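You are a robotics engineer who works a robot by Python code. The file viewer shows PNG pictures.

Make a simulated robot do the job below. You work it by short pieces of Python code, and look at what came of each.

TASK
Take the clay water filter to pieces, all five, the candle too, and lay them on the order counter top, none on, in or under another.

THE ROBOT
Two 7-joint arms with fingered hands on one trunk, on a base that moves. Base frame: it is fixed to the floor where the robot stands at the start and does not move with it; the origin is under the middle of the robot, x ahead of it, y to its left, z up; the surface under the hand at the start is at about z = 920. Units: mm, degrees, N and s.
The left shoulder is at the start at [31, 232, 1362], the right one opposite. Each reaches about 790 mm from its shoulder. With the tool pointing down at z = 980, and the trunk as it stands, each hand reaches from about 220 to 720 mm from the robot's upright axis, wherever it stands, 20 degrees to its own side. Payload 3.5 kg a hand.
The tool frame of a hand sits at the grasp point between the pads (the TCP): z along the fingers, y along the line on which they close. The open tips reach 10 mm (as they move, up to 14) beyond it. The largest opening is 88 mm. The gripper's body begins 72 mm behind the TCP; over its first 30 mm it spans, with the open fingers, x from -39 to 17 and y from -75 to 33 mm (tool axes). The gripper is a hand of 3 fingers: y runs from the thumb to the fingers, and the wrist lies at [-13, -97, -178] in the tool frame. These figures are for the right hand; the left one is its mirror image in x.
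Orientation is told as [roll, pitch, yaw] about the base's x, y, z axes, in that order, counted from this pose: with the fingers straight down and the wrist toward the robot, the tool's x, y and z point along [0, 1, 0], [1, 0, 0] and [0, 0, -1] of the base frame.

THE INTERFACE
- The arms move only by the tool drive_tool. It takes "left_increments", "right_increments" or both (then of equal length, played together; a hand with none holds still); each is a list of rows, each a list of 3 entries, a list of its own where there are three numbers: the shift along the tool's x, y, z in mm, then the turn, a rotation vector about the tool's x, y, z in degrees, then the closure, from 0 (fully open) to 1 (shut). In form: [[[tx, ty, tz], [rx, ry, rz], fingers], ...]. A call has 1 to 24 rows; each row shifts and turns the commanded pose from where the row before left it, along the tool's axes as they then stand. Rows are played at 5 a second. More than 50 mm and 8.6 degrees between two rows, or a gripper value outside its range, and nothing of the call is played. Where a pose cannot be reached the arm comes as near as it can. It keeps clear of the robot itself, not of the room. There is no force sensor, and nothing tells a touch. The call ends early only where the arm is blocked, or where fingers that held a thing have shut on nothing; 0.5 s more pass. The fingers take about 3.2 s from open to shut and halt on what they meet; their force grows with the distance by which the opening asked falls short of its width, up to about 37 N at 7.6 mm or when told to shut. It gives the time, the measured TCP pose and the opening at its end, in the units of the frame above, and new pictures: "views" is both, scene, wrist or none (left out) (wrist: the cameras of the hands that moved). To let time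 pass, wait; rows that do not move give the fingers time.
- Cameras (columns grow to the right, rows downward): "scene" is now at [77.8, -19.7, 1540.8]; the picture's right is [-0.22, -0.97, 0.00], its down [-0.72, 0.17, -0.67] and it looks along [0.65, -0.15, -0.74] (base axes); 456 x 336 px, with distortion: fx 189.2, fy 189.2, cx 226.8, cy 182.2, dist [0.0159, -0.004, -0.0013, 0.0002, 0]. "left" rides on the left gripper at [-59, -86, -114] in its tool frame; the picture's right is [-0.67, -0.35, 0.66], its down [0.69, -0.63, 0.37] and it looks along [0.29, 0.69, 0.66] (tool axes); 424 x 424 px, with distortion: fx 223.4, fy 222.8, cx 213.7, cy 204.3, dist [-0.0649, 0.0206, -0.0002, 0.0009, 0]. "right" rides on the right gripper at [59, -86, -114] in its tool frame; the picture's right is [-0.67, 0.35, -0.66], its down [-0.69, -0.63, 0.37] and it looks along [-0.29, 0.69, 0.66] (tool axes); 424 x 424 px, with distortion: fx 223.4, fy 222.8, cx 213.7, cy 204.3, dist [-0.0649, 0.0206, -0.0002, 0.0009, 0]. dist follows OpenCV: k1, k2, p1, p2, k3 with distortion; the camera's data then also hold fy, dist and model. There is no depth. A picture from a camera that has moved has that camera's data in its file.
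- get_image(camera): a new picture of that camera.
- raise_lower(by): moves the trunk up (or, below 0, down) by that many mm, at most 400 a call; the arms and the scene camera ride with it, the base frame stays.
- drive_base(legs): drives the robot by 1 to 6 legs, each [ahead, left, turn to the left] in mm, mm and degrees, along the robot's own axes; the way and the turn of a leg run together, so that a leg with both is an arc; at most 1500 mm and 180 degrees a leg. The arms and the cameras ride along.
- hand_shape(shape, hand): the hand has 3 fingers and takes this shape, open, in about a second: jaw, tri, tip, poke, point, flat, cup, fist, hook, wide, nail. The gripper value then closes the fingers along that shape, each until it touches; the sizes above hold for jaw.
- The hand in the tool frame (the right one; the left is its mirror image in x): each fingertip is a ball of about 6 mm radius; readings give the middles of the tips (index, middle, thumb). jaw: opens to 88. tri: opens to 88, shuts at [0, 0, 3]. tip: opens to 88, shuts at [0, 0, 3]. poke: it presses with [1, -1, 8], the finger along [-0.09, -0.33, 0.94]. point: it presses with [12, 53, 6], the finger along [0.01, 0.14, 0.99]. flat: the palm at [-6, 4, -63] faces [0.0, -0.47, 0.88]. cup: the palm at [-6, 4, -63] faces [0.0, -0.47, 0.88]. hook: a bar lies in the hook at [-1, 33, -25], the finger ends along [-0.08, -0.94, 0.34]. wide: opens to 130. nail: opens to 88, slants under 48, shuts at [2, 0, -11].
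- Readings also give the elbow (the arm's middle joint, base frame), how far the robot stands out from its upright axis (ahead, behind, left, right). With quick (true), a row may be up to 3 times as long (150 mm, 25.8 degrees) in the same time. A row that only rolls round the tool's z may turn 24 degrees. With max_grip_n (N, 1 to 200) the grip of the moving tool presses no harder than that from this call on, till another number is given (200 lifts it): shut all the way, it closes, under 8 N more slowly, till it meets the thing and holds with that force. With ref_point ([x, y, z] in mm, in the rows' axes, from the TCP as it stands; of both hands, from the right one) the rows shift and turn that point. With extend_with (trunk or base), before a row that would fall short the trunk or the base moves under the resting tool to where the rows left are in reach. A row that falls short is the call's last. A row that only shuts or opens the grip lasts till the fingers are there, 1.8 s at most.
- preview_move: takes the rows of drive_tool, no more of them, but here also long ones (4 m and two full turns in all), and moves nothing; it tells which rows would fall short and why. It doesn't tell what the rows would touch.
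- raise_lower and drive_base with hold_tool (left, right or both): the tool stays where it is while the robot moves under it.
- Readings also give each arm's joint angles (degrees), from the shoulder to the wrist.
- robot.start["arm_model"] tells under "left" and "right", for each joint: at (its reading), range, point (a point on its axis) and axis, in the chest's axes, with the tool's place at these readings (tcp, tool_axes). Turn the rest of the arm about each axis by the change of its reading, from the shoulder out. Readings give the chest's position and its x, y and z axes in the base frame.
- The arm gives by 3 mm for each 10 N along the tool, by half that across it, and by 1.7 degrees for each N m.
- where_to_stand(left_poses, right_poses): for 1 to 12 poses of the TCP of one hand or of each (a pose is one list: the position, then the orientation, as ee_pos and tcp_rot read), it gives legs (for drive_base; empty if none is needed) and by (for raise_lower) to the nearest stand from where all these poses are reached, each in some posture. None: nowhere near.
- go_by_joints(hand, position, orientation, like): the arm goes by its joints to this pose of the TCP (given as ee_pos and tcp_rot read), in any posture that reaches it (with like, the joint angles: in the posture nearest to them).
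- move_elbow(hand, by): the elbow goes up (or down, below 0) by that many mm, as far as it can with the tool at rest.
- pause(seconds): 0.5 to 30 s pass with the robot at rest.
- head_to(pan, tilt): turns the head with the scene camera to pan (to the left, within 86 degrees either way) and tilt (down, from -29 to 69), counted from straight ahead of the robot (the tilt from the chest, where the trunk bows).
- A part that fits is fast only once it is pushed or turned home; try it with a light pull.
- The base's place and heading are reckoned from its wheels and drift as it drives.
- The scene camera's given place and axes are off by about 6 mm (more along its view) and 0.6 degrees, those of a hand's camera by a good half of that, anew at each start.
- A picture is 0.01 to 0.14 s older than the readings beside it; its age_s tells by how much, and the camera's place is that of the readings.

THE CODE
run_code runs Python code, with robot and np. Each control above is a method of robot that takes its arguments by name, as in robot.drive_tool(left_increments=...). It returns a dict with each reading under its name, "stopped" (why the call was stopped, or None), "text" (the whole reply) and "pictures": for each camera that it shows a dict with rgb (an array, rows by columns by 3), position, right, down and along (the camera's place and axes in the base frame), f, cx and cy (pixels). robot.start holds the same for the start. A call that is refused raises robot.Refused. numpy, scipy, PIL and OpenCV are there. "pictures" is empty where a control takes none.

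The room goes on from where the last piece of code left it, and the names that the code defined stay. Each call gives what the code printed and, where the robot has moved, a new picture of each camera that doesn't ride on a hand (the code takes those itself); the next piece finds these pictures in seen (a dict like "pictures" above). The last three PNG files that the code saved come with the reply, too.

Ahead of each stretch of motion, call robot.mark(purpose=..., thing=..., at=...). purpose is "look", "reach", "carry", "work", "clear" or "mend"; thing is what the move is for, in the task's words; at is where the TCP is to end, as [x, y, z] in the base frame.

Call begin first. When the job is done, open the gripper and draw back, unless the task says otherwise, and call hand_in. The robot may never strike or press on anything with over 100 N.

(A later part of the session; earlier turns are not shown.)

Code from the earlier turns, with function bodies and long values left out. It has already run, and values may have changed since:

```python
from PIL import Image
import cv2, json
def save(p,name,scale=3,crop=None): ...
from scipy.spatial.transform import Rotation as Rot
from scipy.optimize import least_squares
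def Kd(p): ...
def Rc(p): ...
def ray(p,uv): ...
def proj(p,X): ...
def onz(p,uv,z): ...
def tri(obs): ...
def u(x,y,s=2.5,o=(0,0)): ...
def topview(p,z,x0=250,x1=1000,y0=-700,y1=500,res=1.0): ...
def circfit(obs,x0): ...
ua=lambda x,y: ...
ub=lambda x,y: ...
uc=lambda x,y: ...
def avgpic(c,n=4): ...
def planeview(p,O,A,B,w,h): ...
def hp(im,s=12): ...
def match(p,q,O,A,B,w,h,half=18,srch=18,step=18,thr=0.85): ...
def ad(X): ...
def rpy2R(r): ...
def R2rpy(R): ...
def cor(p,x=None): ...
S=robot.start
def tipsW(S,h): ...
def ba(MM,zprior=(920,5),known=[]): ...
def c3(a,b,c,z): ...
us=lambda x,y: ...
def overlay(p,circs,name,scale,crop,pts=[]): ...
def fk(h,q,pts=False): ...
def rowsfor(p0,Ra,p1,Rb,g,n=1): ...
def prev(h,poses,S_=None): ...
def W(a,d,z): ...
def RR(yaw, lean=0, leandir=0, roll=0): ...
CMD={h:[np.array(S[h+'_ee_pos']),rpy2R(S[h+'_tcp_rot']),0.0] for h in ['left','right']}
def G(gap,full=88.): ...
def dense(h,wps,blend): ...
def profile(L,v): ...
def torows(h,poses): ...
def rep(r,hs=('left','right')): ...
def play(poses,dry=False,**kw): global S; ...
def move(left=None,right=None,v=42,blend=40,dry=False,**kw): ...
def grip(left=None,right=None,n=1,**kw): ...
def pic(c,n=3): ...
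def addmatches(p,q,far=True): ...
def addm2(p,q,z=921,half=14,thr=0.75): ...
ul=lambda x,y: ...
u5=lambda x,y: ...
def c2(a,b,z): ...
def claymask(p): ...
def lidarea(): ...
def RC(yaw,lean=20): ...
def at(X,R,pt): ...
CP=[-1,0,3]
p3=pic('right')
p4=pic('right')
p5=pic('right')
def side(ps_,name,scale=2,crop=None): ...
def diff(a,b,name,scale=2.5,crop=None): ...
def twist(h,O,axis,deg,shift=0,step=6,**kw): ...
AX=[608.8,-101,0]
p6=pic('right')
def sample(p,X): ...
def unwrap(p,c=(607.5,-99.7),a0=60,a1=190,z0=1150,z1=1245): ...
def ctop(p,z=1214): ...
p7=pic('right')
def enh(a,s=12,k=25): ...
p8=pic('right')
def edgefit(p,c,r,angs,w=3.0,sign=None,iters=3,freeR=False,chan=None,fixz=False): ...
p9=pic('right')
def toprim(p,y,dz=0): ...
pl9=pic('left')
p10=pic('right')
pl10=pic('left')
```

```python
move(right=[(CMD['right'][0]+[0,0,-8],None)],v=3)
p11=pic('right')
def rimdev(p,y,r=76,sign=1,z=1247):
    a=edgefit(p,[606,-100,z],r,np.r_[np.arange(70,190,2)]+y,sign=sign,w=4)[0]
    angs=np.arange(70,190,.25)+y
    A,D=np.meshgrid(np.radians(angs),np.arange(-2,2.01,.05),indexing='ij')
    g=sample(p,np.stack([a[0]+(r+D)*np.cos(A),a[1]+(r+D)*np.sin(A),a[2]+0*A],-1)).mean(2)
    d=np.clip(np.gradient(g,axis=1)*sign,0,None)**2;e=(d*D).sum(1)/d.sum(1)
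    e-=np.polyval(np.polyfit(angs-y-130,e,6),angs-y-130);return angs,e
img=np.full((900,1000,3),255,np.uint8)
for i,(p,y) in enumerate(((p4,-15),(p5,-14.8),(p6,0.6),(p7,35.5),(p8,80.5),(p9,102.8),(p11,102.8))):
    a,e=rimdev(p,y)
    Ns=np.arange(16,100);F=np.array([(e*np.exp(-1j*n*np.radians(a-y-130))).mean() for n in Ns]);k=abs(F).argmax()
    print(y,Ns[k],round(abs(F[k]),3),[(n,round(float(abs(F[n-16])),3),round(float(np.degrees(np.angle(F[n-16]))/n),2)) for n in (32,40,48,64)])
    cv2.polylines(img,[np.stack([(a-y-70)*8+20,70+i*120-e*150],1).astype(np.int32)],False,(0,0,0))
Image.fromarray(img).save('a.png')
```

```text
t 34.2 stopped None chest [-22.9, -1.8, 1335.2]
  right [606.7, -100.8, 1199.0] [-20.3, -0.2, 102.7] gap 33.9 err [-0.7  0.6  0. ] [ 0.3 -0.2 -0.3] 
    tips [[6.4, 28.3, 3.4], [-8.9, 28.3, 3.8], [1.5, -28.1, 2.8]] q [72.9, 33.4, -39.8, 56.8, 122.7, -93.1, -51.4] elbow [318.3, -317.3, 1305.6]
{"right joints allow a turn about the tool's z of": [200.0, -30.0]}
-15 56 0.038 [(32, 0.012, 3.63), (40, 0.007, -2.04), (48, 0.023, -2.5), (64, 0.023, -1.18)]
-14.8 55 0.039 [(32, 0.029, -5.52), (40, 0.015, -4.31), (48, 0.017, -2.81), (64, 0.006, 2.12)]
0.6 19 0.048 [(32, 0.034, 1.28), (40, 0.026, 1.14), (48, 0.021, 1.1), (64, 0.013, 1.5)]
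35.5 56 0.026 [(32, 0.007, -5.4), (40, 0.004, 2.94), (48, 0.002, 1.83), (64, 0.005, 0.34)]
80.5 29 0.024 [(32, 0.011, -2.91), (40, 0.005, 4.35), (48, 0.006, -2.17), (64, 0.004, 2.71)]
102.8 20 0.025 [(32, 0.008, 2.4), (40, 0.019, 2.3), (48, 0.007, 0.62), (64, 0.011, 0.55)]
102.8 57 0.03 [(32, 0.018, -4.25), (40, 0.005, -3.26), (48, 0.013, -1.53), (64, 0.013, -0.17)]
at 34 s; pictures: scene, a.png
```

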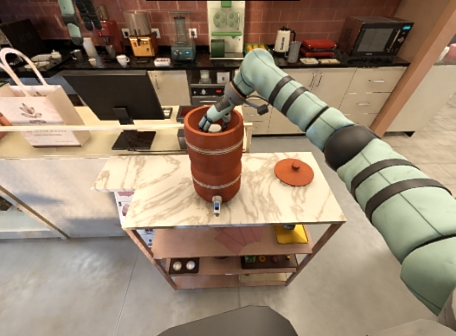

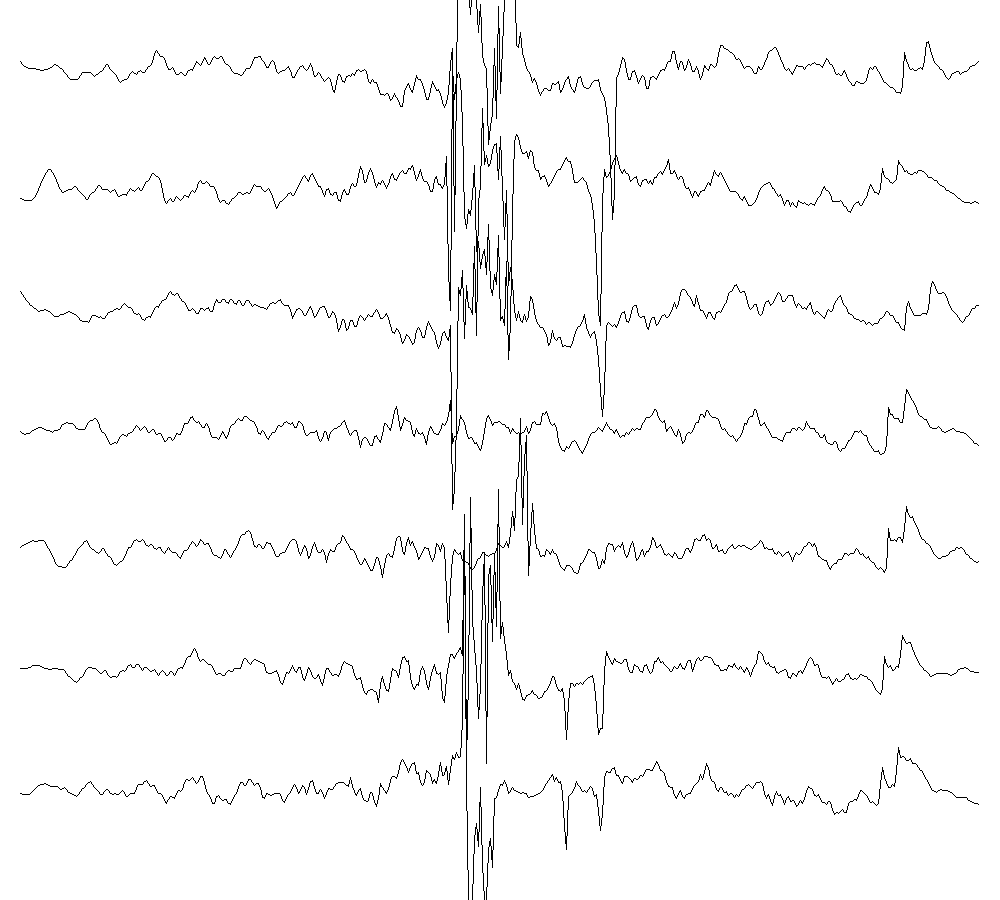

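```python
move(right=[(CMD['right'][0]+[0,0,-5],None)],v=3)
p12=pic('right');y12=S['right_tcp_rot'][2]
def phase(p,y):
    a,e=rimdev(p,y);m=((a-y>75)&(a-y<115))|((a-y>146)&(a-y<174));a=a-y
    e2=e.copy()
    for mm in (m&(a<130),m&(a>130)): e2[mm]-=np.polyval(np.polyfit(a[mm],e[mm],3),a[mm])
    F=(e2[m]*np.exp(-1j*56*np.radians(a[m]))).mean();ph=(-np.degrees(np.angle(F))/56)%6.43
    print('yaw',y,'amp %.3f hand-frame phase %.2f world phase %.2f'%(abs(F),ph,(ph+y)%6.43))
for p,y in ((p4,-15),(p5,-14.8),(p6,0.6),(p7,35.5),(p8,80.5),(p9,102.8),(p11,102.7),(p12,y12)): phase(p,y)
twist('right',AX,[0,0,1],9,step=4)
p13=pic('right');phase(p13,S['right_tcp_rot'][2]);save(p13,'a.png',2)
```

```text
t 35.0 stopped None chest [-23.1, -1.9, 1335.0]
  right [606.2, -102.5, 1199.5] [-20.6, -0.3, 102.6] gap 34.4 err [-1.2 -1.1  5.5] [ 0.4 -0.5 -0.4] 
    tips [[6.4, 28.3, 3.4], [-8.9, 28.3, 3.8], [-0.5, -28.0, 1.7]] q [72.7, 33.3, -39.7, 56.6, 122.5, -92.8, -51.7] elbow [319.3, -318.6, 1302.8]
{"right joints allow a turn about the tool's z of": [200.0, -30.0]}
yaw -15 amp 0.022 hand-frame phase 3.59 world phase 1.45
yaw -14.8 amp 0.026 hand-frame phase 3.11 world phase 1.17
yaw 0.6 amp 0.024 hand-frame phase 5.22 world phase 5.82
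yaw 35.5 amp 0.026 hand-frame phase 1.42 world phase 4.77
yaw 80.5 amp 0.020 hand-frame phase 1.47 world phase 4.81
yaw 102.8 amp 0.017 hand-frame phase 1.78 world phase 1.70
yaw 102.7 amp 0.024 hand-frame phase 1.82 world phase 1.64
yaw 102.6 amp 0.023 hand-frame phase 1.95 world phase 1.67
t 36.2 stopped None chest [-22.2, -1.6, 1335.3]
  right [606.7, -100.7, 1198.9] [-20.3, 0.2, 111.4] gap 34.5 err [-0.8  0.9  4.9] [-0.1 -0.4 -0.6] 
    tips [[2.7, 27.7, 3.4], [-10.5, 26.6, 3.7], [3.6, -26.9, 2.1]] q [75.8, 30.0, -38.7, 47.0, 128.5, -101.6, -60.1] elbow [327.4, -298.0, 1312.1]
{"right joints allow a turn about the tool's z of": [220.0, -20.0]}
yaw 111.4 amp 0.020 hand-frame phase 6.42 world phase 2.08
at 36 s; pictures: scene, a.png
```

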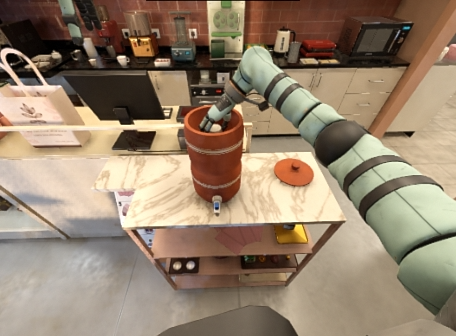

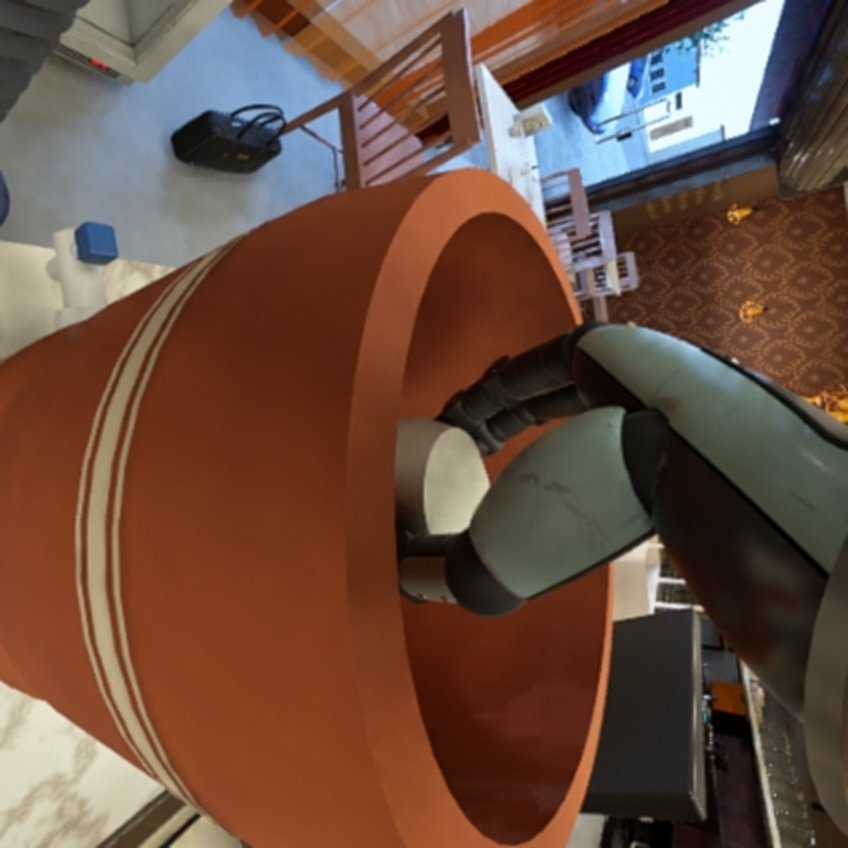

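```python
twist('right',AX,[0,0,1],11,step=4)
p14=pic('right');phase(p14,S['right_tcp_rot'][2]);save(p14,'a.png',2);toprim(p14,122)
```

```text
t 37.3 stopped None chest [-25.4, 0.2, 1335.3]
  right [606.2, -101.2, 1198.6] [-20.4, 0.1, 122.3] gap 34.6 err [-1.4  0.6  4.6] [ 0.1 -0.4 -0.7] 
    tips [[2.7, 27.7, 3.4], [-10.5, 26.6, 3.7], [2.2, -26.7, 1.5]] q [81.1, 24.5, -37.0, 30.6, 134.5, -113.4, -71.3] elbow [331.3, -262.2, 1334.2]
{"right joints allow a turn about the tool's z of": [230.0, 0.0]}
yaw 122.3 amp 0.015 hand-frame phase 1.95 world phase 2.08
122 (array([ 606.5, -104.3, 1246.9,   76. ]), 0.13, 60) (array([ 607. , -102.5, 1215.8,   21.3]), 0.15, 42) top-rim [ -0.    0.  -30.1]
at 37 s; pictures: scene, a.png
```

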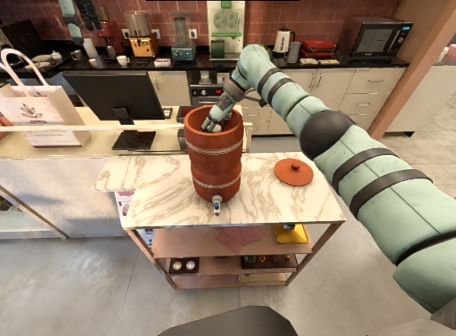

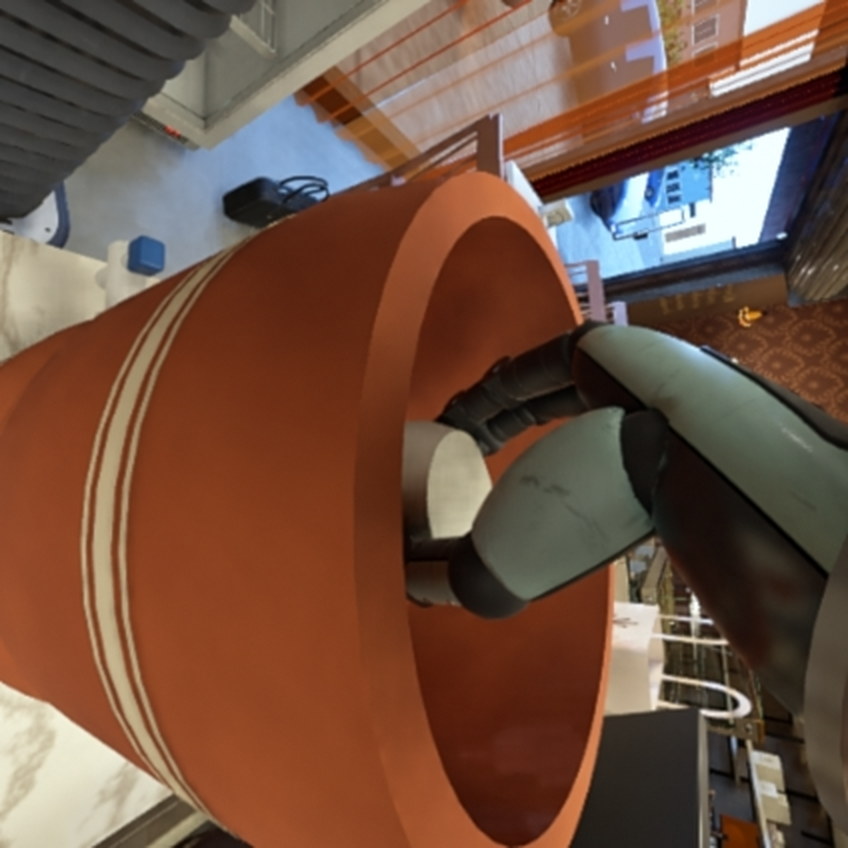

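```python
grip(right=G(68))
twist('right',AX,[0,0,1],-143,step=8.4)
p15=pic('right');phase(p15,S['right_tcp_rot'][2]);toprim(p15,-20)
grip(right=1.0,max_grip_n=200)
p16=pic('right');save(p16,'a.png',2)
```

```text
t 39.5 stopped None chest [-23.6, 0.1, 1335.0]
  right [604.9, -100.8, 1195.6] [-20.2, -0.1, 122.8] gap 68.2 err [-2.7  1.   1.6] [ 0.2 -0.1 -0.2] 
    tips [[5.0, 39.5, 3.9], [-9.1, 40.4, 4.0], [0.0, -40.9, 2.4]] q [80.9, 24.3, -36.9, 30.5, 134.7, -113.8, -71.5] elbow [332.3, -261.4, 1336.0]
{"right joints allow a turn about the tool's z of": [230.0, 0.0]}
t 44.3 stopped None chest [-24.4, 0.7, 1335.9]
  right [607.2, -98.9, 1196.4] [-20.4, 0.2, -20.1] gap 68.2 err [-2.   0.7  2.4] [-0.3  0.3 -0.1] 
    tips [[5.0, 39.5, 3.9], [-9.1, 40.4, 4.0], [0.0, -40.9, 2.4]] q [87.1, 20.8, -65.5, 57.5, 85.0, -122.3, 103.3] elbow [336.0, -228.7, 1346.7]
{"right joints allow a turn about the tool's z of": [30.0, -90.0]}
yaw -20.1 amp 0.018 hand-frame phase 2.72 world phase 1.91
-20 (array([ 605.9,  -97.6, 1247.8,   76. ]), 0.17, 60) (array([ 606.2,  -98.3, 1217.3,   21.3]), 0.18, 42) top-rim [ -0.   -0.  -30.1]
t 46.2 stopped None chest [-24.8, -0.3, 1337.2]
  right [606.8, -100.4, 1196.7] [-20.2, -0.1, -20.4] gap 34.0 err [-2.4 -0.8  2.7] [-0.2 -0.  -0.4] 
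    tips [[12.0, 26.3, 2.5], [-7.4, 27.3, 2.5], [-0.2, -28.1, 3.2]] q [87.1, 20.8, -65.5, 57.5, 84.9, -122.4, 103.5] elbow [336.0, -228.7, 1346.7]
{"right joints allow a turn about the tool's z of": [30.0, -90.0]}
at 46 s; pictures: scene, a.png
```

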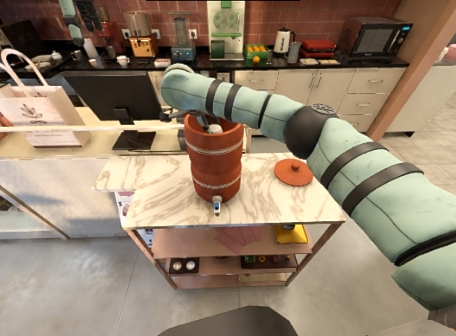

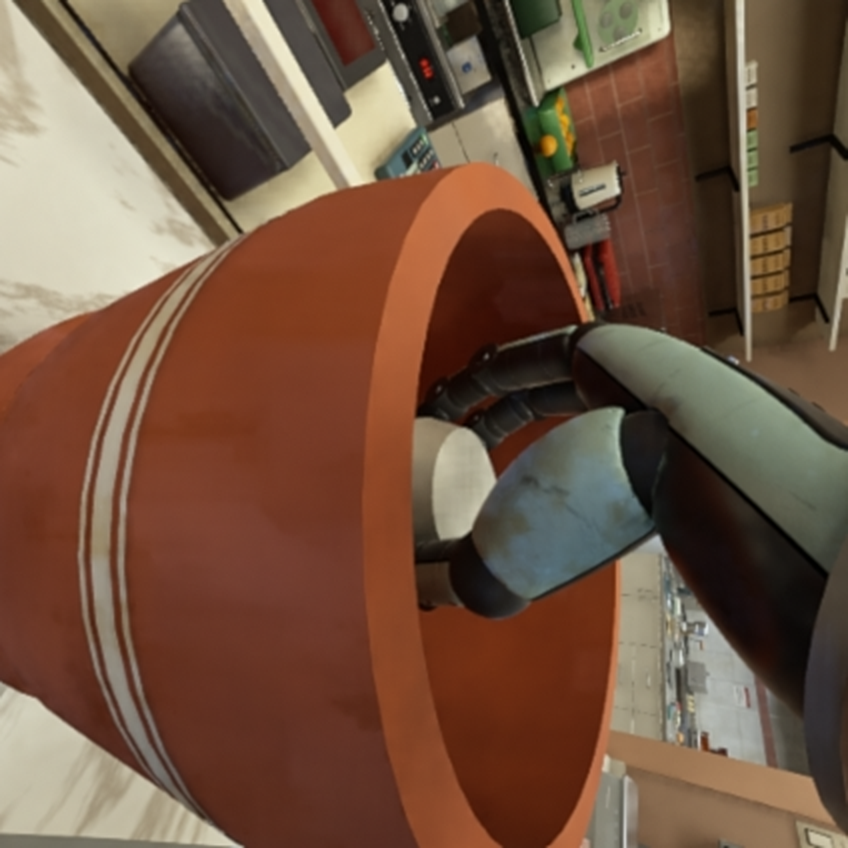

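```python
phase(p16,S['right_tcp_rot'][2])
twist('right',AX,[0,0,1],41.8,shift=-1.2,step=6)
p17=pic('right');y=S['right_tcp_rot'][2];phase(p17,y);toprim(p17,y);save(p17,'a.png',2)
```

```text
yaw -20.4 amp 0.019 hand-frame phase 3.16 world phase 2.05
t 48.4 stopped None chest [-24.1, -0.2, 1335.5]
  right [605.7, -99.9, 1197.3] [-20.1, 0.8, 21.9] gap 32.4 err [-2.5 -0.2  4.5] [-0.4  0.7  0.1] 
    tips [[2.4, 28.5, 2.8], [-12.3, 26.9, 3.6], [4.8, -26.3, 2.0]] q [79.7, 35.7, -61.3, 80.1, 76.3, -93.7, 59.1] elbow [324.8, -315.7, 1335.4]
{"right joints allow a turn about the tool's z of": [100.0, -70.0]}
yaw 21.9 amp 0.022 hand-frame phase 5.77 world phase 1.95
21.9 (array([ 603.5,  -98.7, 1247.3,   76. ]), 0.1, 60) (array([ 603.7,  -99. , 1217.3,   21.3]), 0.1, 42) top-rim [ -0.1  -0.2 -29.8]
at 48 s; pictures: scene, a.png
```

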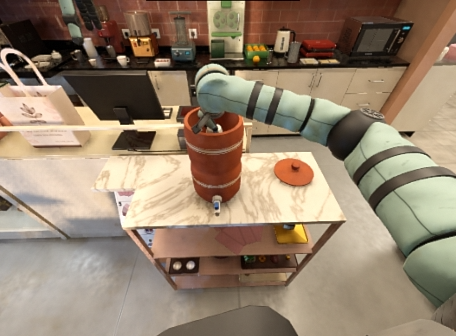

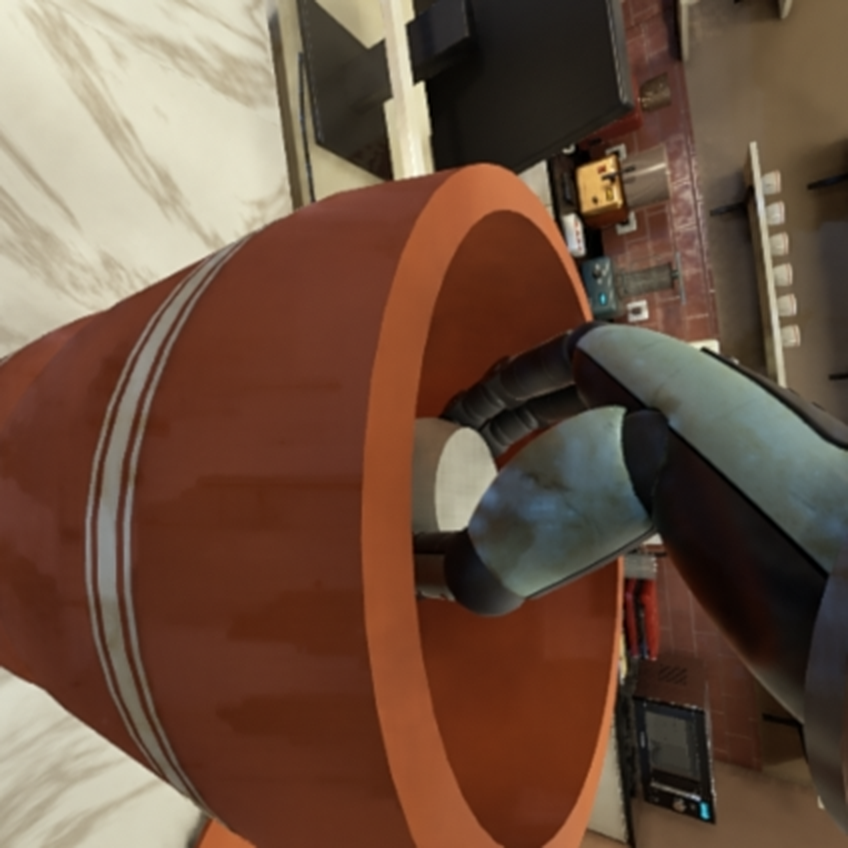

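```python
twist('right',AX,[0,0,1],74,shift=1.0,step=7)
p18=pic('right');y=S['right_tcp_rot'][2];phase(p18,y);toprim(p18,y);save(p18,'a.png',2)
```

```text
t 51.2 stopped None chest [-24.6, -0.3, 1335.4]
  right [604.6, -101.3, 1195.6] [-19.6, -0.1, 95.8] gap 32.7 err [-2.8 -0.1  1.8] [0.1 0.4 0. ] 
    tips [[3.3, 27.9, 3.1], [-11.4, 27.9, 3.0], [-0.8, -26.8, 1.9]] q [72.1, 36.1, -43.5, 62.1, 119.2, -86.2, -44.8] elbow [315.4, -329.4, 1304.2]
{"right joints allow a turn about the tool's z of": [200.0, -40.0]}
yaw 95.8 amp 0.019 hand-frame phase 2.75 world phase 2.10
95.8 (array([ 603.6, -102.9, 1246.6,   76. ]), 0.21, 60) (array([ 604.9, -101.9, 1216.5,   21.3]), 0.12, 42) top-rim [  0.1  -0.1 -29.2]
at 51 s; pictures: scene, a.png
```

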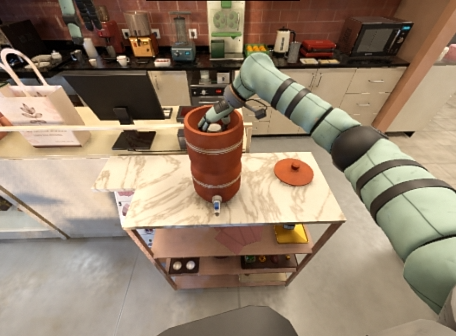

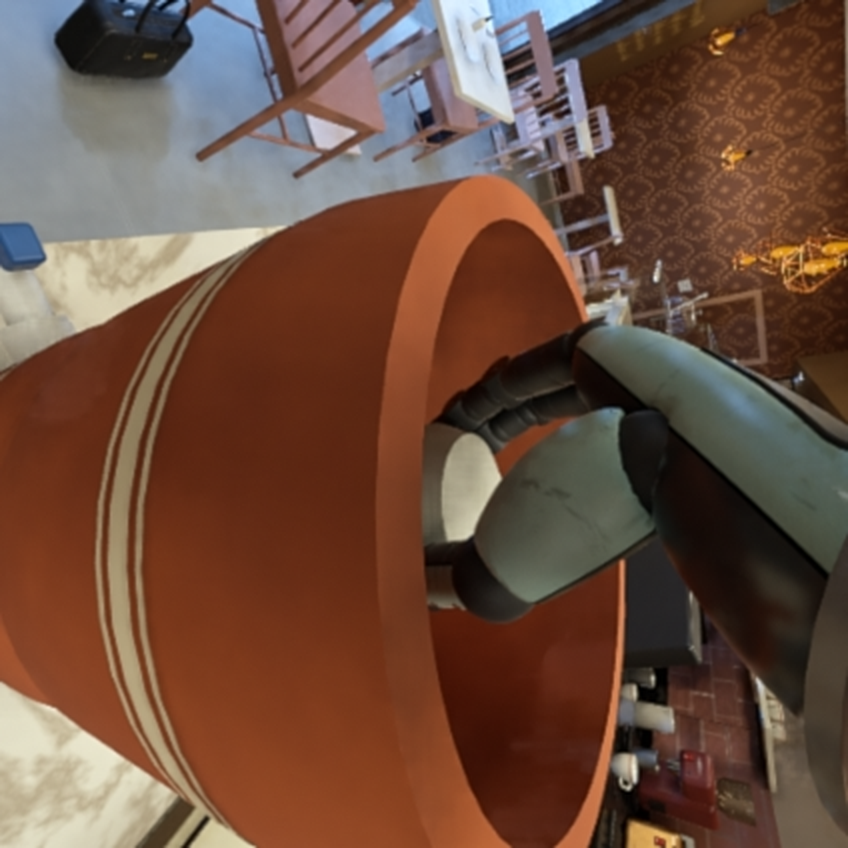

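```python
twist('right',AX,[0,0,1],19,shift=4.0,step=7)
p19=pic('right');y=S['right_tcp_rot'][2];phase(p19,y);toprim(p19,y,2);save(p19,'a.png',2)
```

```text
t 52.4 stopped None chest [-23.7, -0.6, 1335.4]
  right [604.0, -102.2, 1198.0] [-19.9, -0.1, 114.8] gap 32.6 err [-3.5 -0.5  0.2] [0.  0.1 0. ] 
    tips [[3.3, 27.9, 3.1], [-11.4, 27.9, 3.0], [-0.8, -26.8, 1.9]] q [77.1, 29.4, -40.4, 43.6, 132.4, -104.1, -63.4] elbow [327.4, -291.1, 1322.7]
{"right joints allow a turn about the tool's z of": [220.0, -10.0]}
yaw 114.8 amp 0.026 hand-frame phase 2.78 world phase 1.84
114.8 (array([ 606.3, -103. , 1246.2,   76. ]), 0.2, 60) (array([ 607. , -102.6, 1216.8,   21.3]), 0.11, 42) top-rim [  0.4  -0.2 -29.1]
at 52 s; pictures: scene, a.png
```

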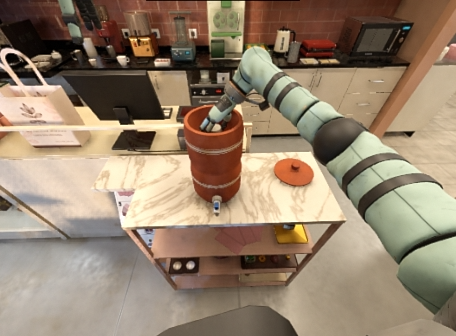

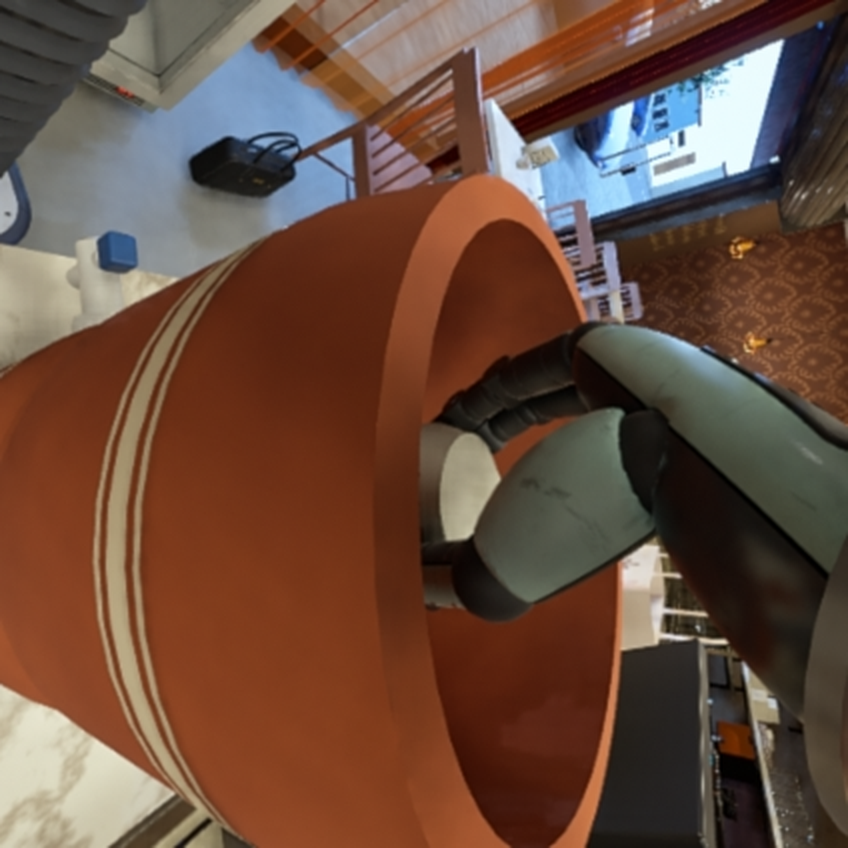

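```python
def twist2(h,O,axis,deg,shiftfn,step=8,**kw):
    p,R,g=CMD[h];axis=np.array(axis,float);O=np.array(O,float);poses=[]
    for t in profile(abs(deg),step):
        Q_=Rot.from_rotvec(axis*np.radians(deg*t)).as_matrix();poses.append((O+Q_@(p-O)+axis*shiftfn(abs(deg)*t),Q_@R,g))
    return play({h:poses},**kw)
def stroke(back=140,fwd=135):
    grip(right=G(66))
    twist('right',AX,[0,0,1],-back,shift=-3,step=8.5)
    grip(right=1.0,max_grip_n=30)
    twist2('right',AX,[0,0,1],fwd,lambda a:min(a/30,1)*3.0+a/120)
    p=pic('right');y=S['right_tcp_rot'][2];phase(p,y);toprim(p,y,2);save(p,'a.png',2);return p
p20=stroke()
```

```text
t 53.9 stopped None chest [-24.1, 0.2, 1335.5]
  right [603.2, -101.9, 1198.5] [-20.0, -0.2, 114.8] gap 68.7 err [-4.3 -0.2  0.7] [0.2 0.1 0. ] 
    tips [[5.0, 39.1, 3.9], [-9.0, 41.2, 3.8], [0.1, -40.7, 3.3]] q [77.1, 29.7, -40.3, 44.1, 132.5, -104.1, -63.1] elbow [328.3, -294.9, 1320.3]
{"right joints allow a turn about the tool's z of": [220.0, -10.0]}
t 58.2 stopped None chest [-22.7, 1.1, 1335.7]
  right [607.0, -99.7, 1195.9] [-20.0, 0.2, -25.2] gap 68.3 err [-2.4 -0.   1.1] [0.1 0.2 0. ] 
    tips [[5.0, 39.1, 3.9], [-9.0, 41.2, 3.8], [0.1, -40.7, 3.3]] q [89.6, 19.5, -69.0, 53.5, 89.4, -123.3, 107.7] elbow [333.7, -217.5, 1359.1]
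{"right joints allow a turn about the tool's z of": [20.0, -90.0]}
t 60.1 stopped None chest [-22.7, 0.7, 1335.7]
  right [605.5, -99.7, 1195.5] [-20.0, 0.2, -25.1] gap 38.5 err [-3.9 -0.   0.7] [0.1 0.2 0.1] 
    tips [[6.2, 29.3, 3.8], [-9.9, 28.2, 3.7], [0.0, -26.7, 2.7]] q [89.5, 19.6, -69.0, 53.7, 89.3, -123.2, 107.8] elbow [335.1, -217.0, 1356.3]
{"right joints allow a turn about the tool's z of": [20.0, -90.0]}
t 64.3 stopped None chest [-21.3, -0.1, 1336.0]
  right [606.0, -99.3, 1196.6] [-20.0, -0.3, 109.8] gap 36.1 err [-1.5  2.2 -2.3] [0.3 0.1 0. ] 
    tips [[6.2, 28.3, 2.8], [-9.4, 26.7, 4.1], [0.0, -28.5, 1.6]] q [75.5, 32.2, -42.6, 50.1, 130.2, -97.4, -59.3] elbow [322.6, -309.7, 1314.9]
{"right joints allow a turn about the tool's z of": [210.0, -20.0]}
yaw 109.8 amp 0.025 hand-frame phase 1.80 world phase 2.29
109.8 (array([ 604.8, -103. , 1246.5,   76. ]), 0.17, 60) (array([ 605.5, -102.1, 1218. ,   21.3]), 0.14, 42) top-rim [  0.2  -0.1 -28. ]
at 64 s; pictures: scene, a.png
```

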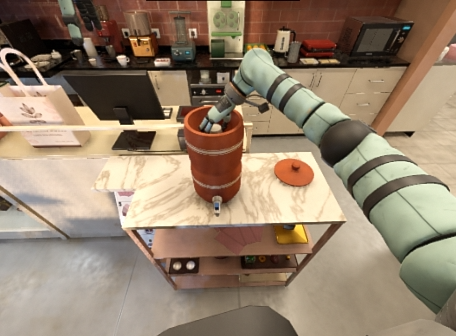

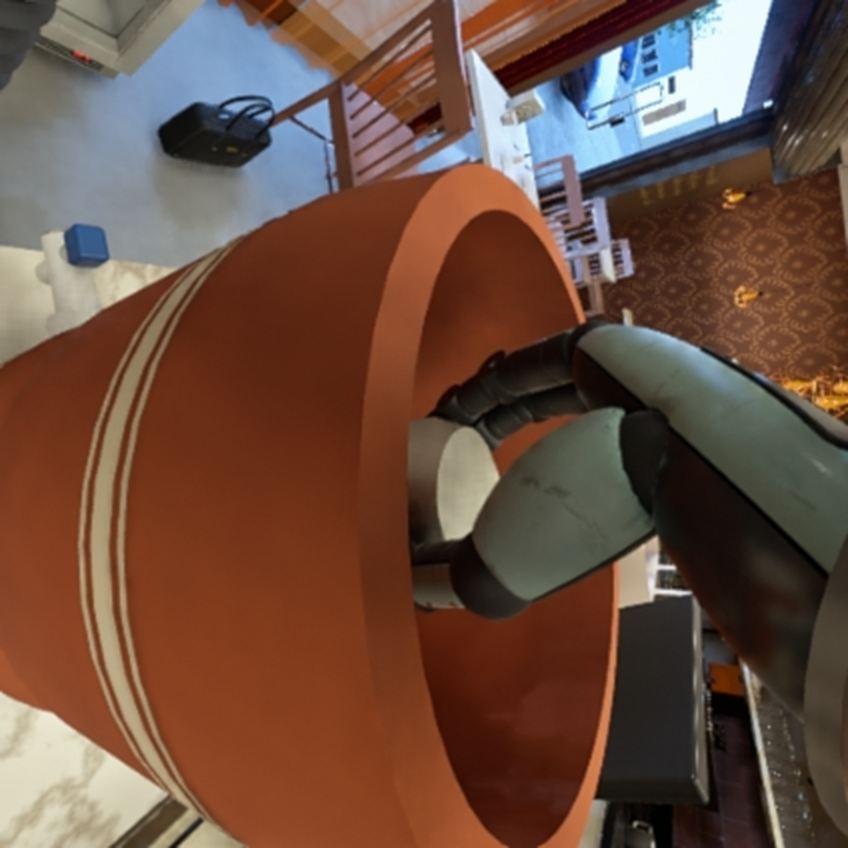

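```python
p21=stroke(135,135)
```

```text
t 65.8 stopped None chest [-24.0, 0.6, 1336.5]
  right [604.4, -100.1, 1200.8] [-20.1, -0.3, 110.2] gap 65.9 err [-3.1  1.4  1.9] [0.3 0.  0.4] 
    tips [[5.0, 39.1, 2.9], [-8.4, 38.5, 3.4], [-0.3, -40.2, 2.5]] q [75.9, 32.0, -42.5, 49.4, 130.6, -98.1, -59.5] elbow [325.4, -308.3, 1316.1]
{"right joints allow a turn about the tool's z of": [210.0, -20.0]}
t 69.8 stopped None chest [-23.5, 1.6, 1334.3]
  right [605.9, -98.4, 1196.1] [-20.1, 0.1, -25.3] gap 65.8 err [-3.5  1.3  0.2] [-0.   0.1 -0.1] 
    tips [[5.0, 39.1, 2.9], [-8.4, 38.5, 3.4], [-0.3, -40.2, 2.5]] q [91.6, 20.1, -73.4, 53.6, 92.5, -121.0, 108.1] elbow [333.6, -216.3, 1365.0]
{"right joints allow a turn about the tool's z of": [30.0, -90.0]}
t 71.5 stopped None chest [-23.7, 1.2, 1334.3]
  right [604.8, -98.6, 1196.4] [-20.1, 0.1, -25.2] gap 37.7 err [-4.6  1.1  0.5] [-0.   0.1  0. ] 
    tips [[6.7, 27.8, 2.7], [-9.1, 27.6, 3.1], [0.0, -26.6, 3.2]] q [91.5, 20.2, -73.4, 53.7, 92.4, -120.9, 108.0] elbow [333.6, -216.3, 1365.0]
{"right joints allow a turn about the tool's z of": [30.0, -90.0]}
t 75.6 stopped None chest [-21.6, -0.4, 1334.5]
  right [605.2, -99.8, 1198.3] [-20.0, -0.2, 110.0] gap 35.6 err [-2.3  1.7 -1.7] [0.2 0.1 0.2] 
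    tips [[7.3, 28.2, 3.0], [-9.2, 27.9, 3.8], [0.4, -27.1, 3.4]] q [76.1, 32.7, -43.9, 50.3, 131.2, -97.0, -59.6] elbow [322.3, -310.6, 1318.1]
{"right joints allow a turn about the tool's z of": [210.0, -20.0]}
yaw 110.0 amp 0.017 hand-frame phase 1.48 world phase 2.17
110.0 (array([ 603.9, -103.3, 1248.2,   76. ]), 0.12, 60) (array([ 604.5, -102.5, 1220.9,   21.3]), 0.13, 42) top-rim [  0.2  -0.1 -26.8]
at 76 s; pictures: scene, a.png
```

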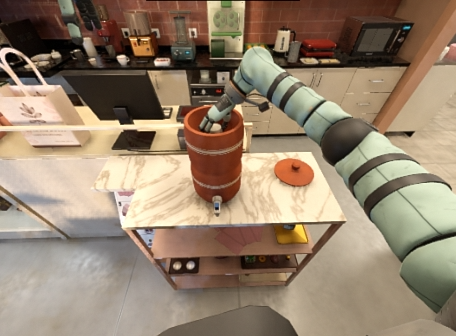

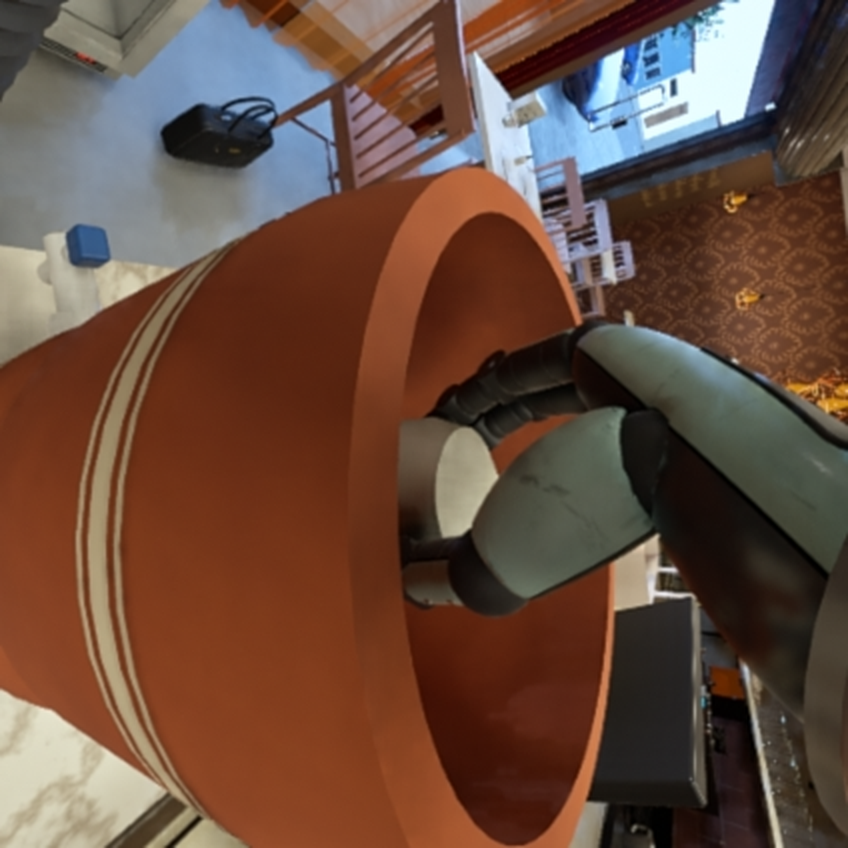

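```python
p22=stroke(135,135)
```

```text
t 77.1 stopped None chest [-24.2, -0.2, 1335.5]
  right [603.9, -100.5, 1199.9] [-19.8, -0.2, 109.9] gap 65.9 err [-3.6  1.  -0.1] [0.1 0.3 0.1] 
    tips [[4.6, 39.4, 4.3], [-9.0, 38.5, 2.8], [-0.3, -40.7, 2.0]] q [76.3, 32.6, -43.9, 50.0, 131.4, -97.4, -59.3] elbow [322.0, -308.9, 1317.8]
{"right joints allow a turn about the tool's z of": [210.0, -20.0]}
t 81.2 stopped None chest [-24.9, -1.0, 1334.7]
  right [604.4, -97.4, 1197.5] [-20.2, -0.2, -25.0] gap 65.4 err [-5.   2.3  0.5] [-0.3 -0.1  0.2] 
    tips [[4.6, 39.4, 4.3], [-10.3, 38.6, 2.8], [-0.8, -40.1, 2.1]] q [92.7, 20.7, -75.8, 54.4, 94.1, -120.0, 108.5] elbow [331.2, -219.6, 1373.6]
{"right joints allow a turn about the tool's z of": [30.0, -90.0]}
t 82.9 stopped None chest [-24.9, -1.1, 1334.7]
  right [604.4, -97.5, 1197.3] [-20.2, -0.1, -25.1] gap 38.4 err [-5.   2.2  0.3] [-0.2 -0.   0.1] 
    tips [[3.5, 30.6, 2.4], [-8.7, 29.7, 3.5], [0.5, -25.8, 1.1]] q [92.7, 20.8, -75.8, 54.5, 94.1, -119.9, 108.3] elbow [331.2, -219.6, 1373.6]
{"right joints allow a turn about the tool's z of": [30.0, -90.0]}
t 87.0 stopped None chest [-22.4, -1.3, 1334.5]
  right [604.1, -100.4, 1198.8] [-20.2, -0.2, 110.2] gap 35.9 err [-3.4  1.1 -2.4] [ 0.3 -0.1  0.4] 
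    tips [[4.9, 27.9, 3.0], [-9.3, 27.5, 2.7], [-0.8, -26.8, 1.8]] q [76.6, 33.5, -45.7, 50.9, 132.5, -95.9, -60.0] elbow [322.5, -310.7, 1320.1]
{"right joints allow a turn about the tool's z of": [210.0, -20.0]}
yaw 110.2 amp 0.018 hand-frame phase 1.39 world phase 2.28
110.2 (array([ 603.9, -103.5, 1247.8,   76. ]), 0.28, 60) (array([ 604.6, -103. , 1221.8,   21.3]), 0.09, 42) top-rim [  0.3  -0.2 -25.6]
at 87 s; pictures: scene, a.png
```

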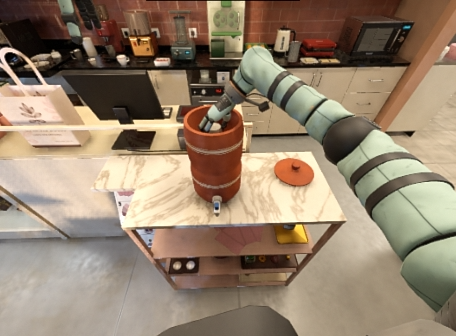

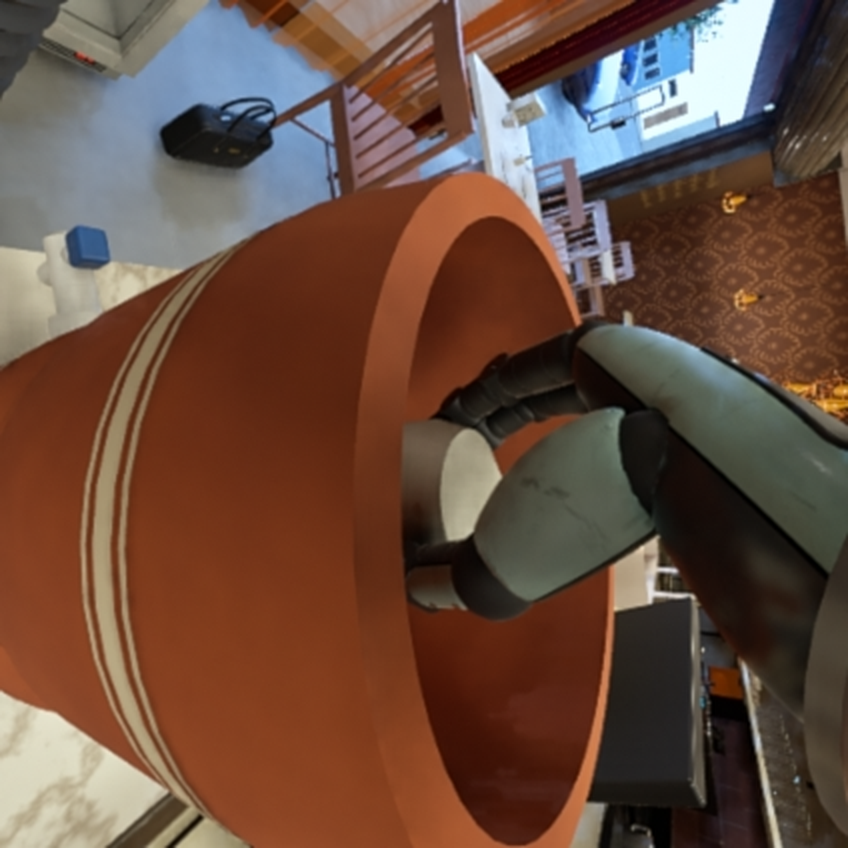

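```python
CMD['right'][0]=CMD['right'][0]+[-3.9,1.3,0.4]
AX=[606.5,-100,0]
def arc(y0,y1,zfn,step=8.4):
    p,R,g=CMD['right'];c0=p+R@np.array(CP);poses=[]
    for t in profile(abs(y1-y0),step):
        Rb=Rot.from_euler('z',(y1-y0)*t,degrees=True).as_matrix()@R
        c=c0+(np.array(AX)-c0)*[1,1,0]*t+[0,0,zfn(abs(y1-y0)*t)]
        poses.append((at(c,Rb,CP),Rb,g))
    return play({'right':poses})
def stroke(dz):
    grip(right=G(66));arc(110,-25,lambda a:-3*a/135)
    grip(right=1.0);arc(-25,110,lambda a:min(a/30,1)*3.0+a/120,8)
    p=pic('right');y=S['right_tcp_rot'][2];phase(p,y);toprim(p,y,dz);save(p,'a.png',2);return p
p23=stroke(7)
```

```text
t 88.5 stopped None chest [-23.4, 0.3, 1335.4]
  right [602.9, -99.0, 1200.8] [-20.1, -0.1, 110.1] gap 67.8 err [-0.7  1.2 -0.8] [ 0.1 -0.1  0.3] 
    tips [[5.3, 38.2, 4.5], [-9.5, 40.1, 3.3], [-0.3, -40.2, 2.1]] q [76.8, 33.3, -45.7, 50.6, 132.6, -96.2, -59.7] elbow [320.0, -309.1, 1321.1]
{"right joints allow a turn about the tool's z of": [210.0, -20.0]}
t 92.6 stopped None chest [-24.9, -0.4, 1335.5]
  right [606.1, -97.2, 1199.0] [-20.2, 0.1, -25.1] gap 67.8 err [-1.2  1.   0.4] [-0.1  0.2  0.1] 
    tips [[5.0, 38.8, 3.7], [-9.5, 40.1, 3.3], [-0.3, -40.2, 2.1]] q [93.6, 20.3, -77.3, 53.0, 94.9, -118.5, 107.3] elbow [332.9, -216.6, 1370.2]
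{"right joints allow a turn about the tool's z of": [20.0, -90.0]}
t 94.3 stopped None chest [-25.0, -0.5, 1335.5]
  right [605.9, -96.6, 1199.1] [-20.4, -0.1, -25.0] gap 37.3 err [-1.4  1.6  0.5] [-0.4  0.1  0.2] 
    tips [[5.1, 28.0, 3.2], [-9.2, 28.9, 3.4], [0.7, -28.4, 3.4]] q [93.6, 20.4, -77.3, 53.2, 94.9, -118.5, 107.3] elbow [332.2, -218.1, 1375.8]
{"right joints allow a turn about the tool's z of": [20.0, -90.0]}
t 98.4 stopped None chest [-22.1, -0.4, 1336.2]
  right [603.9, -100.3, 1200.1] [-19.9, -0.3, 110.0] gap 35.6 err [-0.8  0.4 -2.6] [0.2 0.2 0.2] 
    tips [[5.1, 28.0, 3.2], [-9.2, 28.9, 3.4], [-0.7, -27.5, 3.0]] q [77.0, 33.6, -46.8, 50.5, 133.4, -95.6, -60.2] elbow [321.8, -310.7, 1320.6]
{"right joints allow a turn about the tool's z of": [210.0, -20.0]}
yaw 110.0 amp 0.026 hand-frame phase 1.72 world phase 2.41
110.0 (array([ 605. , -102.5, 1246.7,   76. ]), 0.19, 60) (array([ 605.3, -102.7, 1222.2,   21.3]), 0.16, 42) top-rim [  0.4  -0.2 -24.4]
at 98 s; pictures: scene, a.png
```

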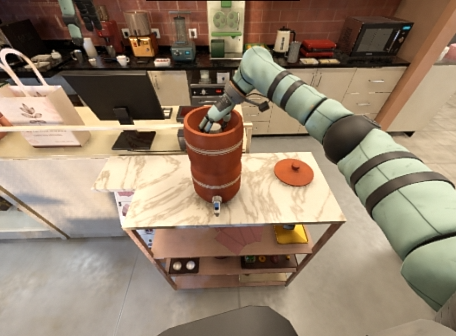

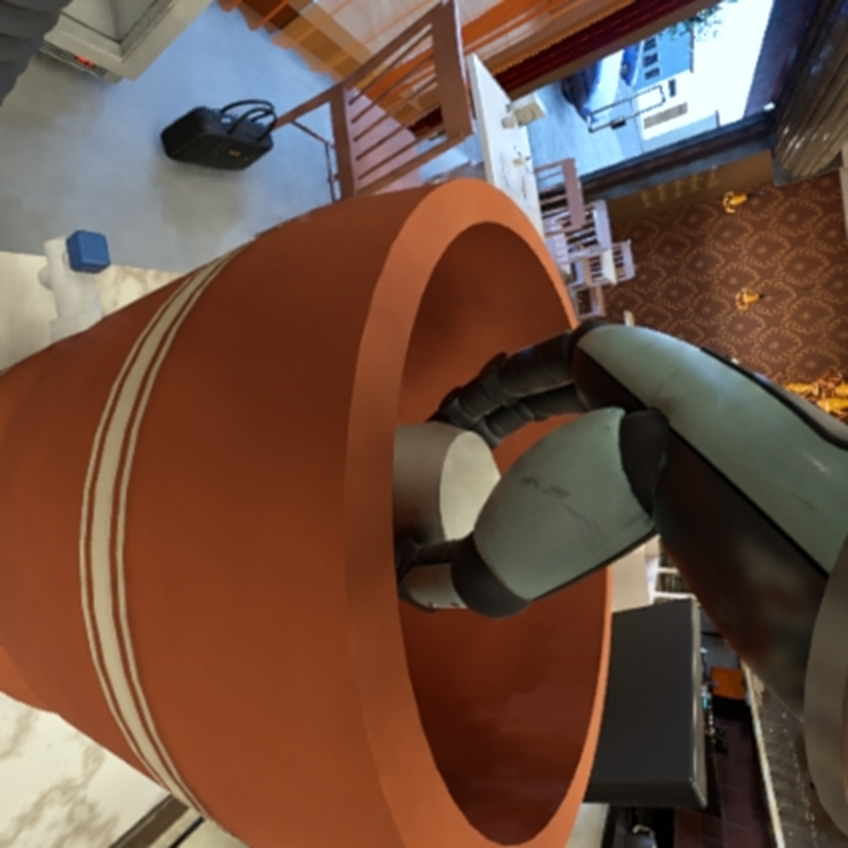

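```python
grip(right=G(66));arc(110,-25,lambda a:-3*a/135)
grip(right=1.0);arc(-25,50,lambda a:min(a/30,1)*3.0+a/120,8)
p24=pic('right');y=S['right_tcp_rot'][2];phase(p24,y);toprim(p24,y,8);save(p24,'a.png',2)
```

```text
t 99.9 stopped None chest [-23.9, -1.0, 1336.5]
  right [602.3, -99.0, 1202.2] [-19.8, -0.1, 109.9] gap 65.6 err [-2.4  1.7 -0.5] [0.  0.2 0.1] 
    tips [[4.9, 38.5, 2.8], [-9.6, 39.3, 3.0], [-0.2, -40.3, 2.8]] q [77.2, 33.6, -46.9, 50.4, 133.3, -95.6, -59.9] elbow [323.3, -309.4, 1324.9]
{"right joints allow a turn about the tool's z of": [210.0, -20.0]}
t 104.0 stopped None chest [-24.2, 0.3, 1335.6]
  right [605.9, -97.0, 1201.1] [-20.6, 0.1, -25.2] gap 64.1 err [-1.4  1.2  1.4] [-0.5  0.3  0. ] 
    tips [[4.9, 38.5, 2.8], [-9.6, 39.3, 3.0], [-0.6, -39.4, 1.9]] q [95.3, 20.4, -80.6, 52.6, 97.4, -116.9, 107.0] elbow [335.8, -214.8, 1381.1]
{"right joints allow a turn about the tool's z of": [20.0, -90.0]}
t 105.7 stopped None chest [-24.1, 0.3, 1335.6]
  right [606.0, -96.9, 1200.9] [-20.5, 0.2, -25.0] gap 37.3 err [-1.3  1.3  1.2] [-0.4  0.4  0.2] 
    tips [[4.3, 28.2, 2.5], [-8.5, 27.9, 2.8], [-0.1, -27.1, 3.1]] q [95.3, 20.5, -80.6, 52.7, 97.4, -116.8, 106.8] elbow [333.5, -215.9, 1383.4]
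{"right joints allow a turn about the tool's z of": [20.0, -90.0]}
t 108.5 stopped None chest [-23.0, -0.5, 1335.9]
  right [604.6, -100.1, 1201.6] [-19.8, 0.4, 50.0] gap 36.3 err [-0.4 -1.4 -1.7] [-0.2  0.4  0.2] 
    tips [[5.3, 28.3, 3.7], [-8.5, 27.9, 2.8], [0.7, -26.7, 2.9]] q [81.1, 44.6, -65.8, 83.0, 86.9, -69.5, 21.8] elbow [310.6, -354.2, 1354.1]
{"right joints allow a turn about the tool's z of": [110.0, -70.0]}
yaw 50.0 amp 0.026 hand-frame phase 3.88 world phase 2.44
50.0 (array([ 602.4,  -99.3, 1247.4,   76. ]), 0.1, 60) (array([ 602.5,  -99.6, 1223.4,   21.3]), 0.15, 42) top-rim [  0.   -0.3 -23.9]
at 108 s; pictures: scene, a.png
```

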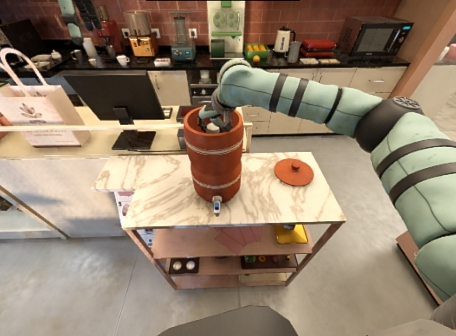

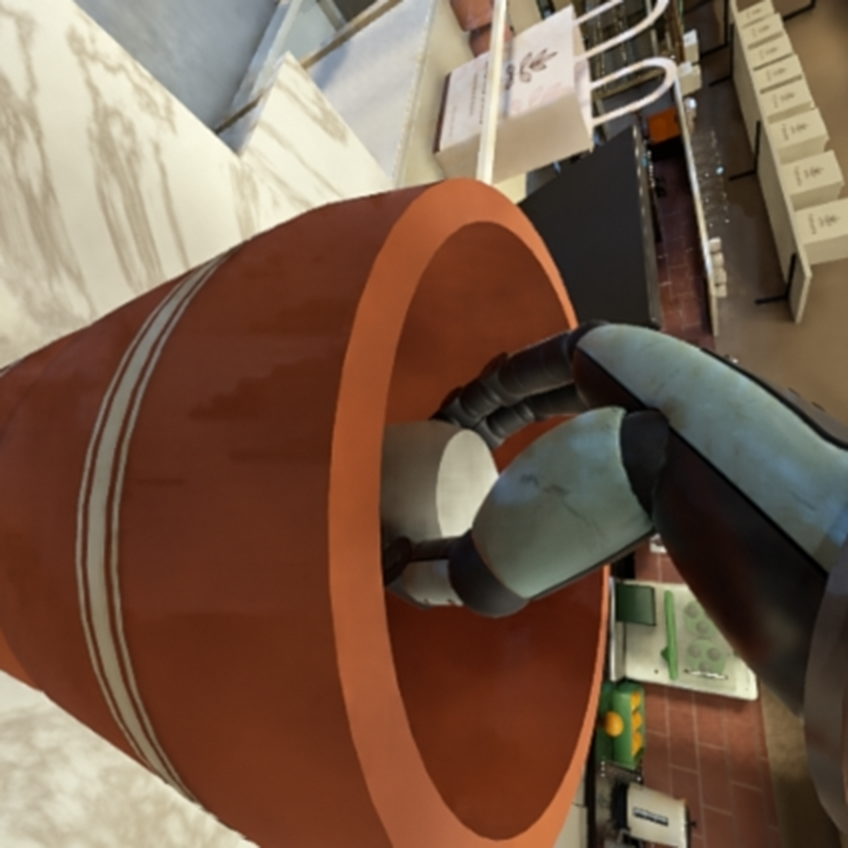

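```python
arc(50,110,lambda a:a/120,8)
p25=pic('right');y=S['right_tcp_rot'][2];phase(p25,y);toprim(p25,y,8);save(p25,'a.png',2)
```

```text
t 111.0 stopped None chest [-23.1, -0.8, 1335.8]
  right [603.6, -101.8, 1202.7] [-19.8, 0.0, 110.0] gap 36.4 err [-1.1 -1.1 -1.1] [-0.1  0.2  0.2] 
    tips [[3.6, 27.5, 2.6], [-10.0, 28.2, 2.8], [-1.0, -26.7, 2.5]] q [77.7, 34.1, -48.2, 50.5, 134.3, -95.1, -60.4] elbow [319.5, -311.5, 1327.5]
{"right joints allow a turn about the tool's z of": [210.0, -20.0]}
yaw 110.0 amp 0.020 hand-frame phase 1.47 world phase 2.16
110.0 (array([ 604.6, -101.9, 1245.5,   76. ]), 0.13, 60) (array([ 605.2, -100.9, 1221.4,   21.3]), 0.13, 42) top-rim [  0.1  -0.  -23.5]
at 111 s; pictures: scene, a.png
```

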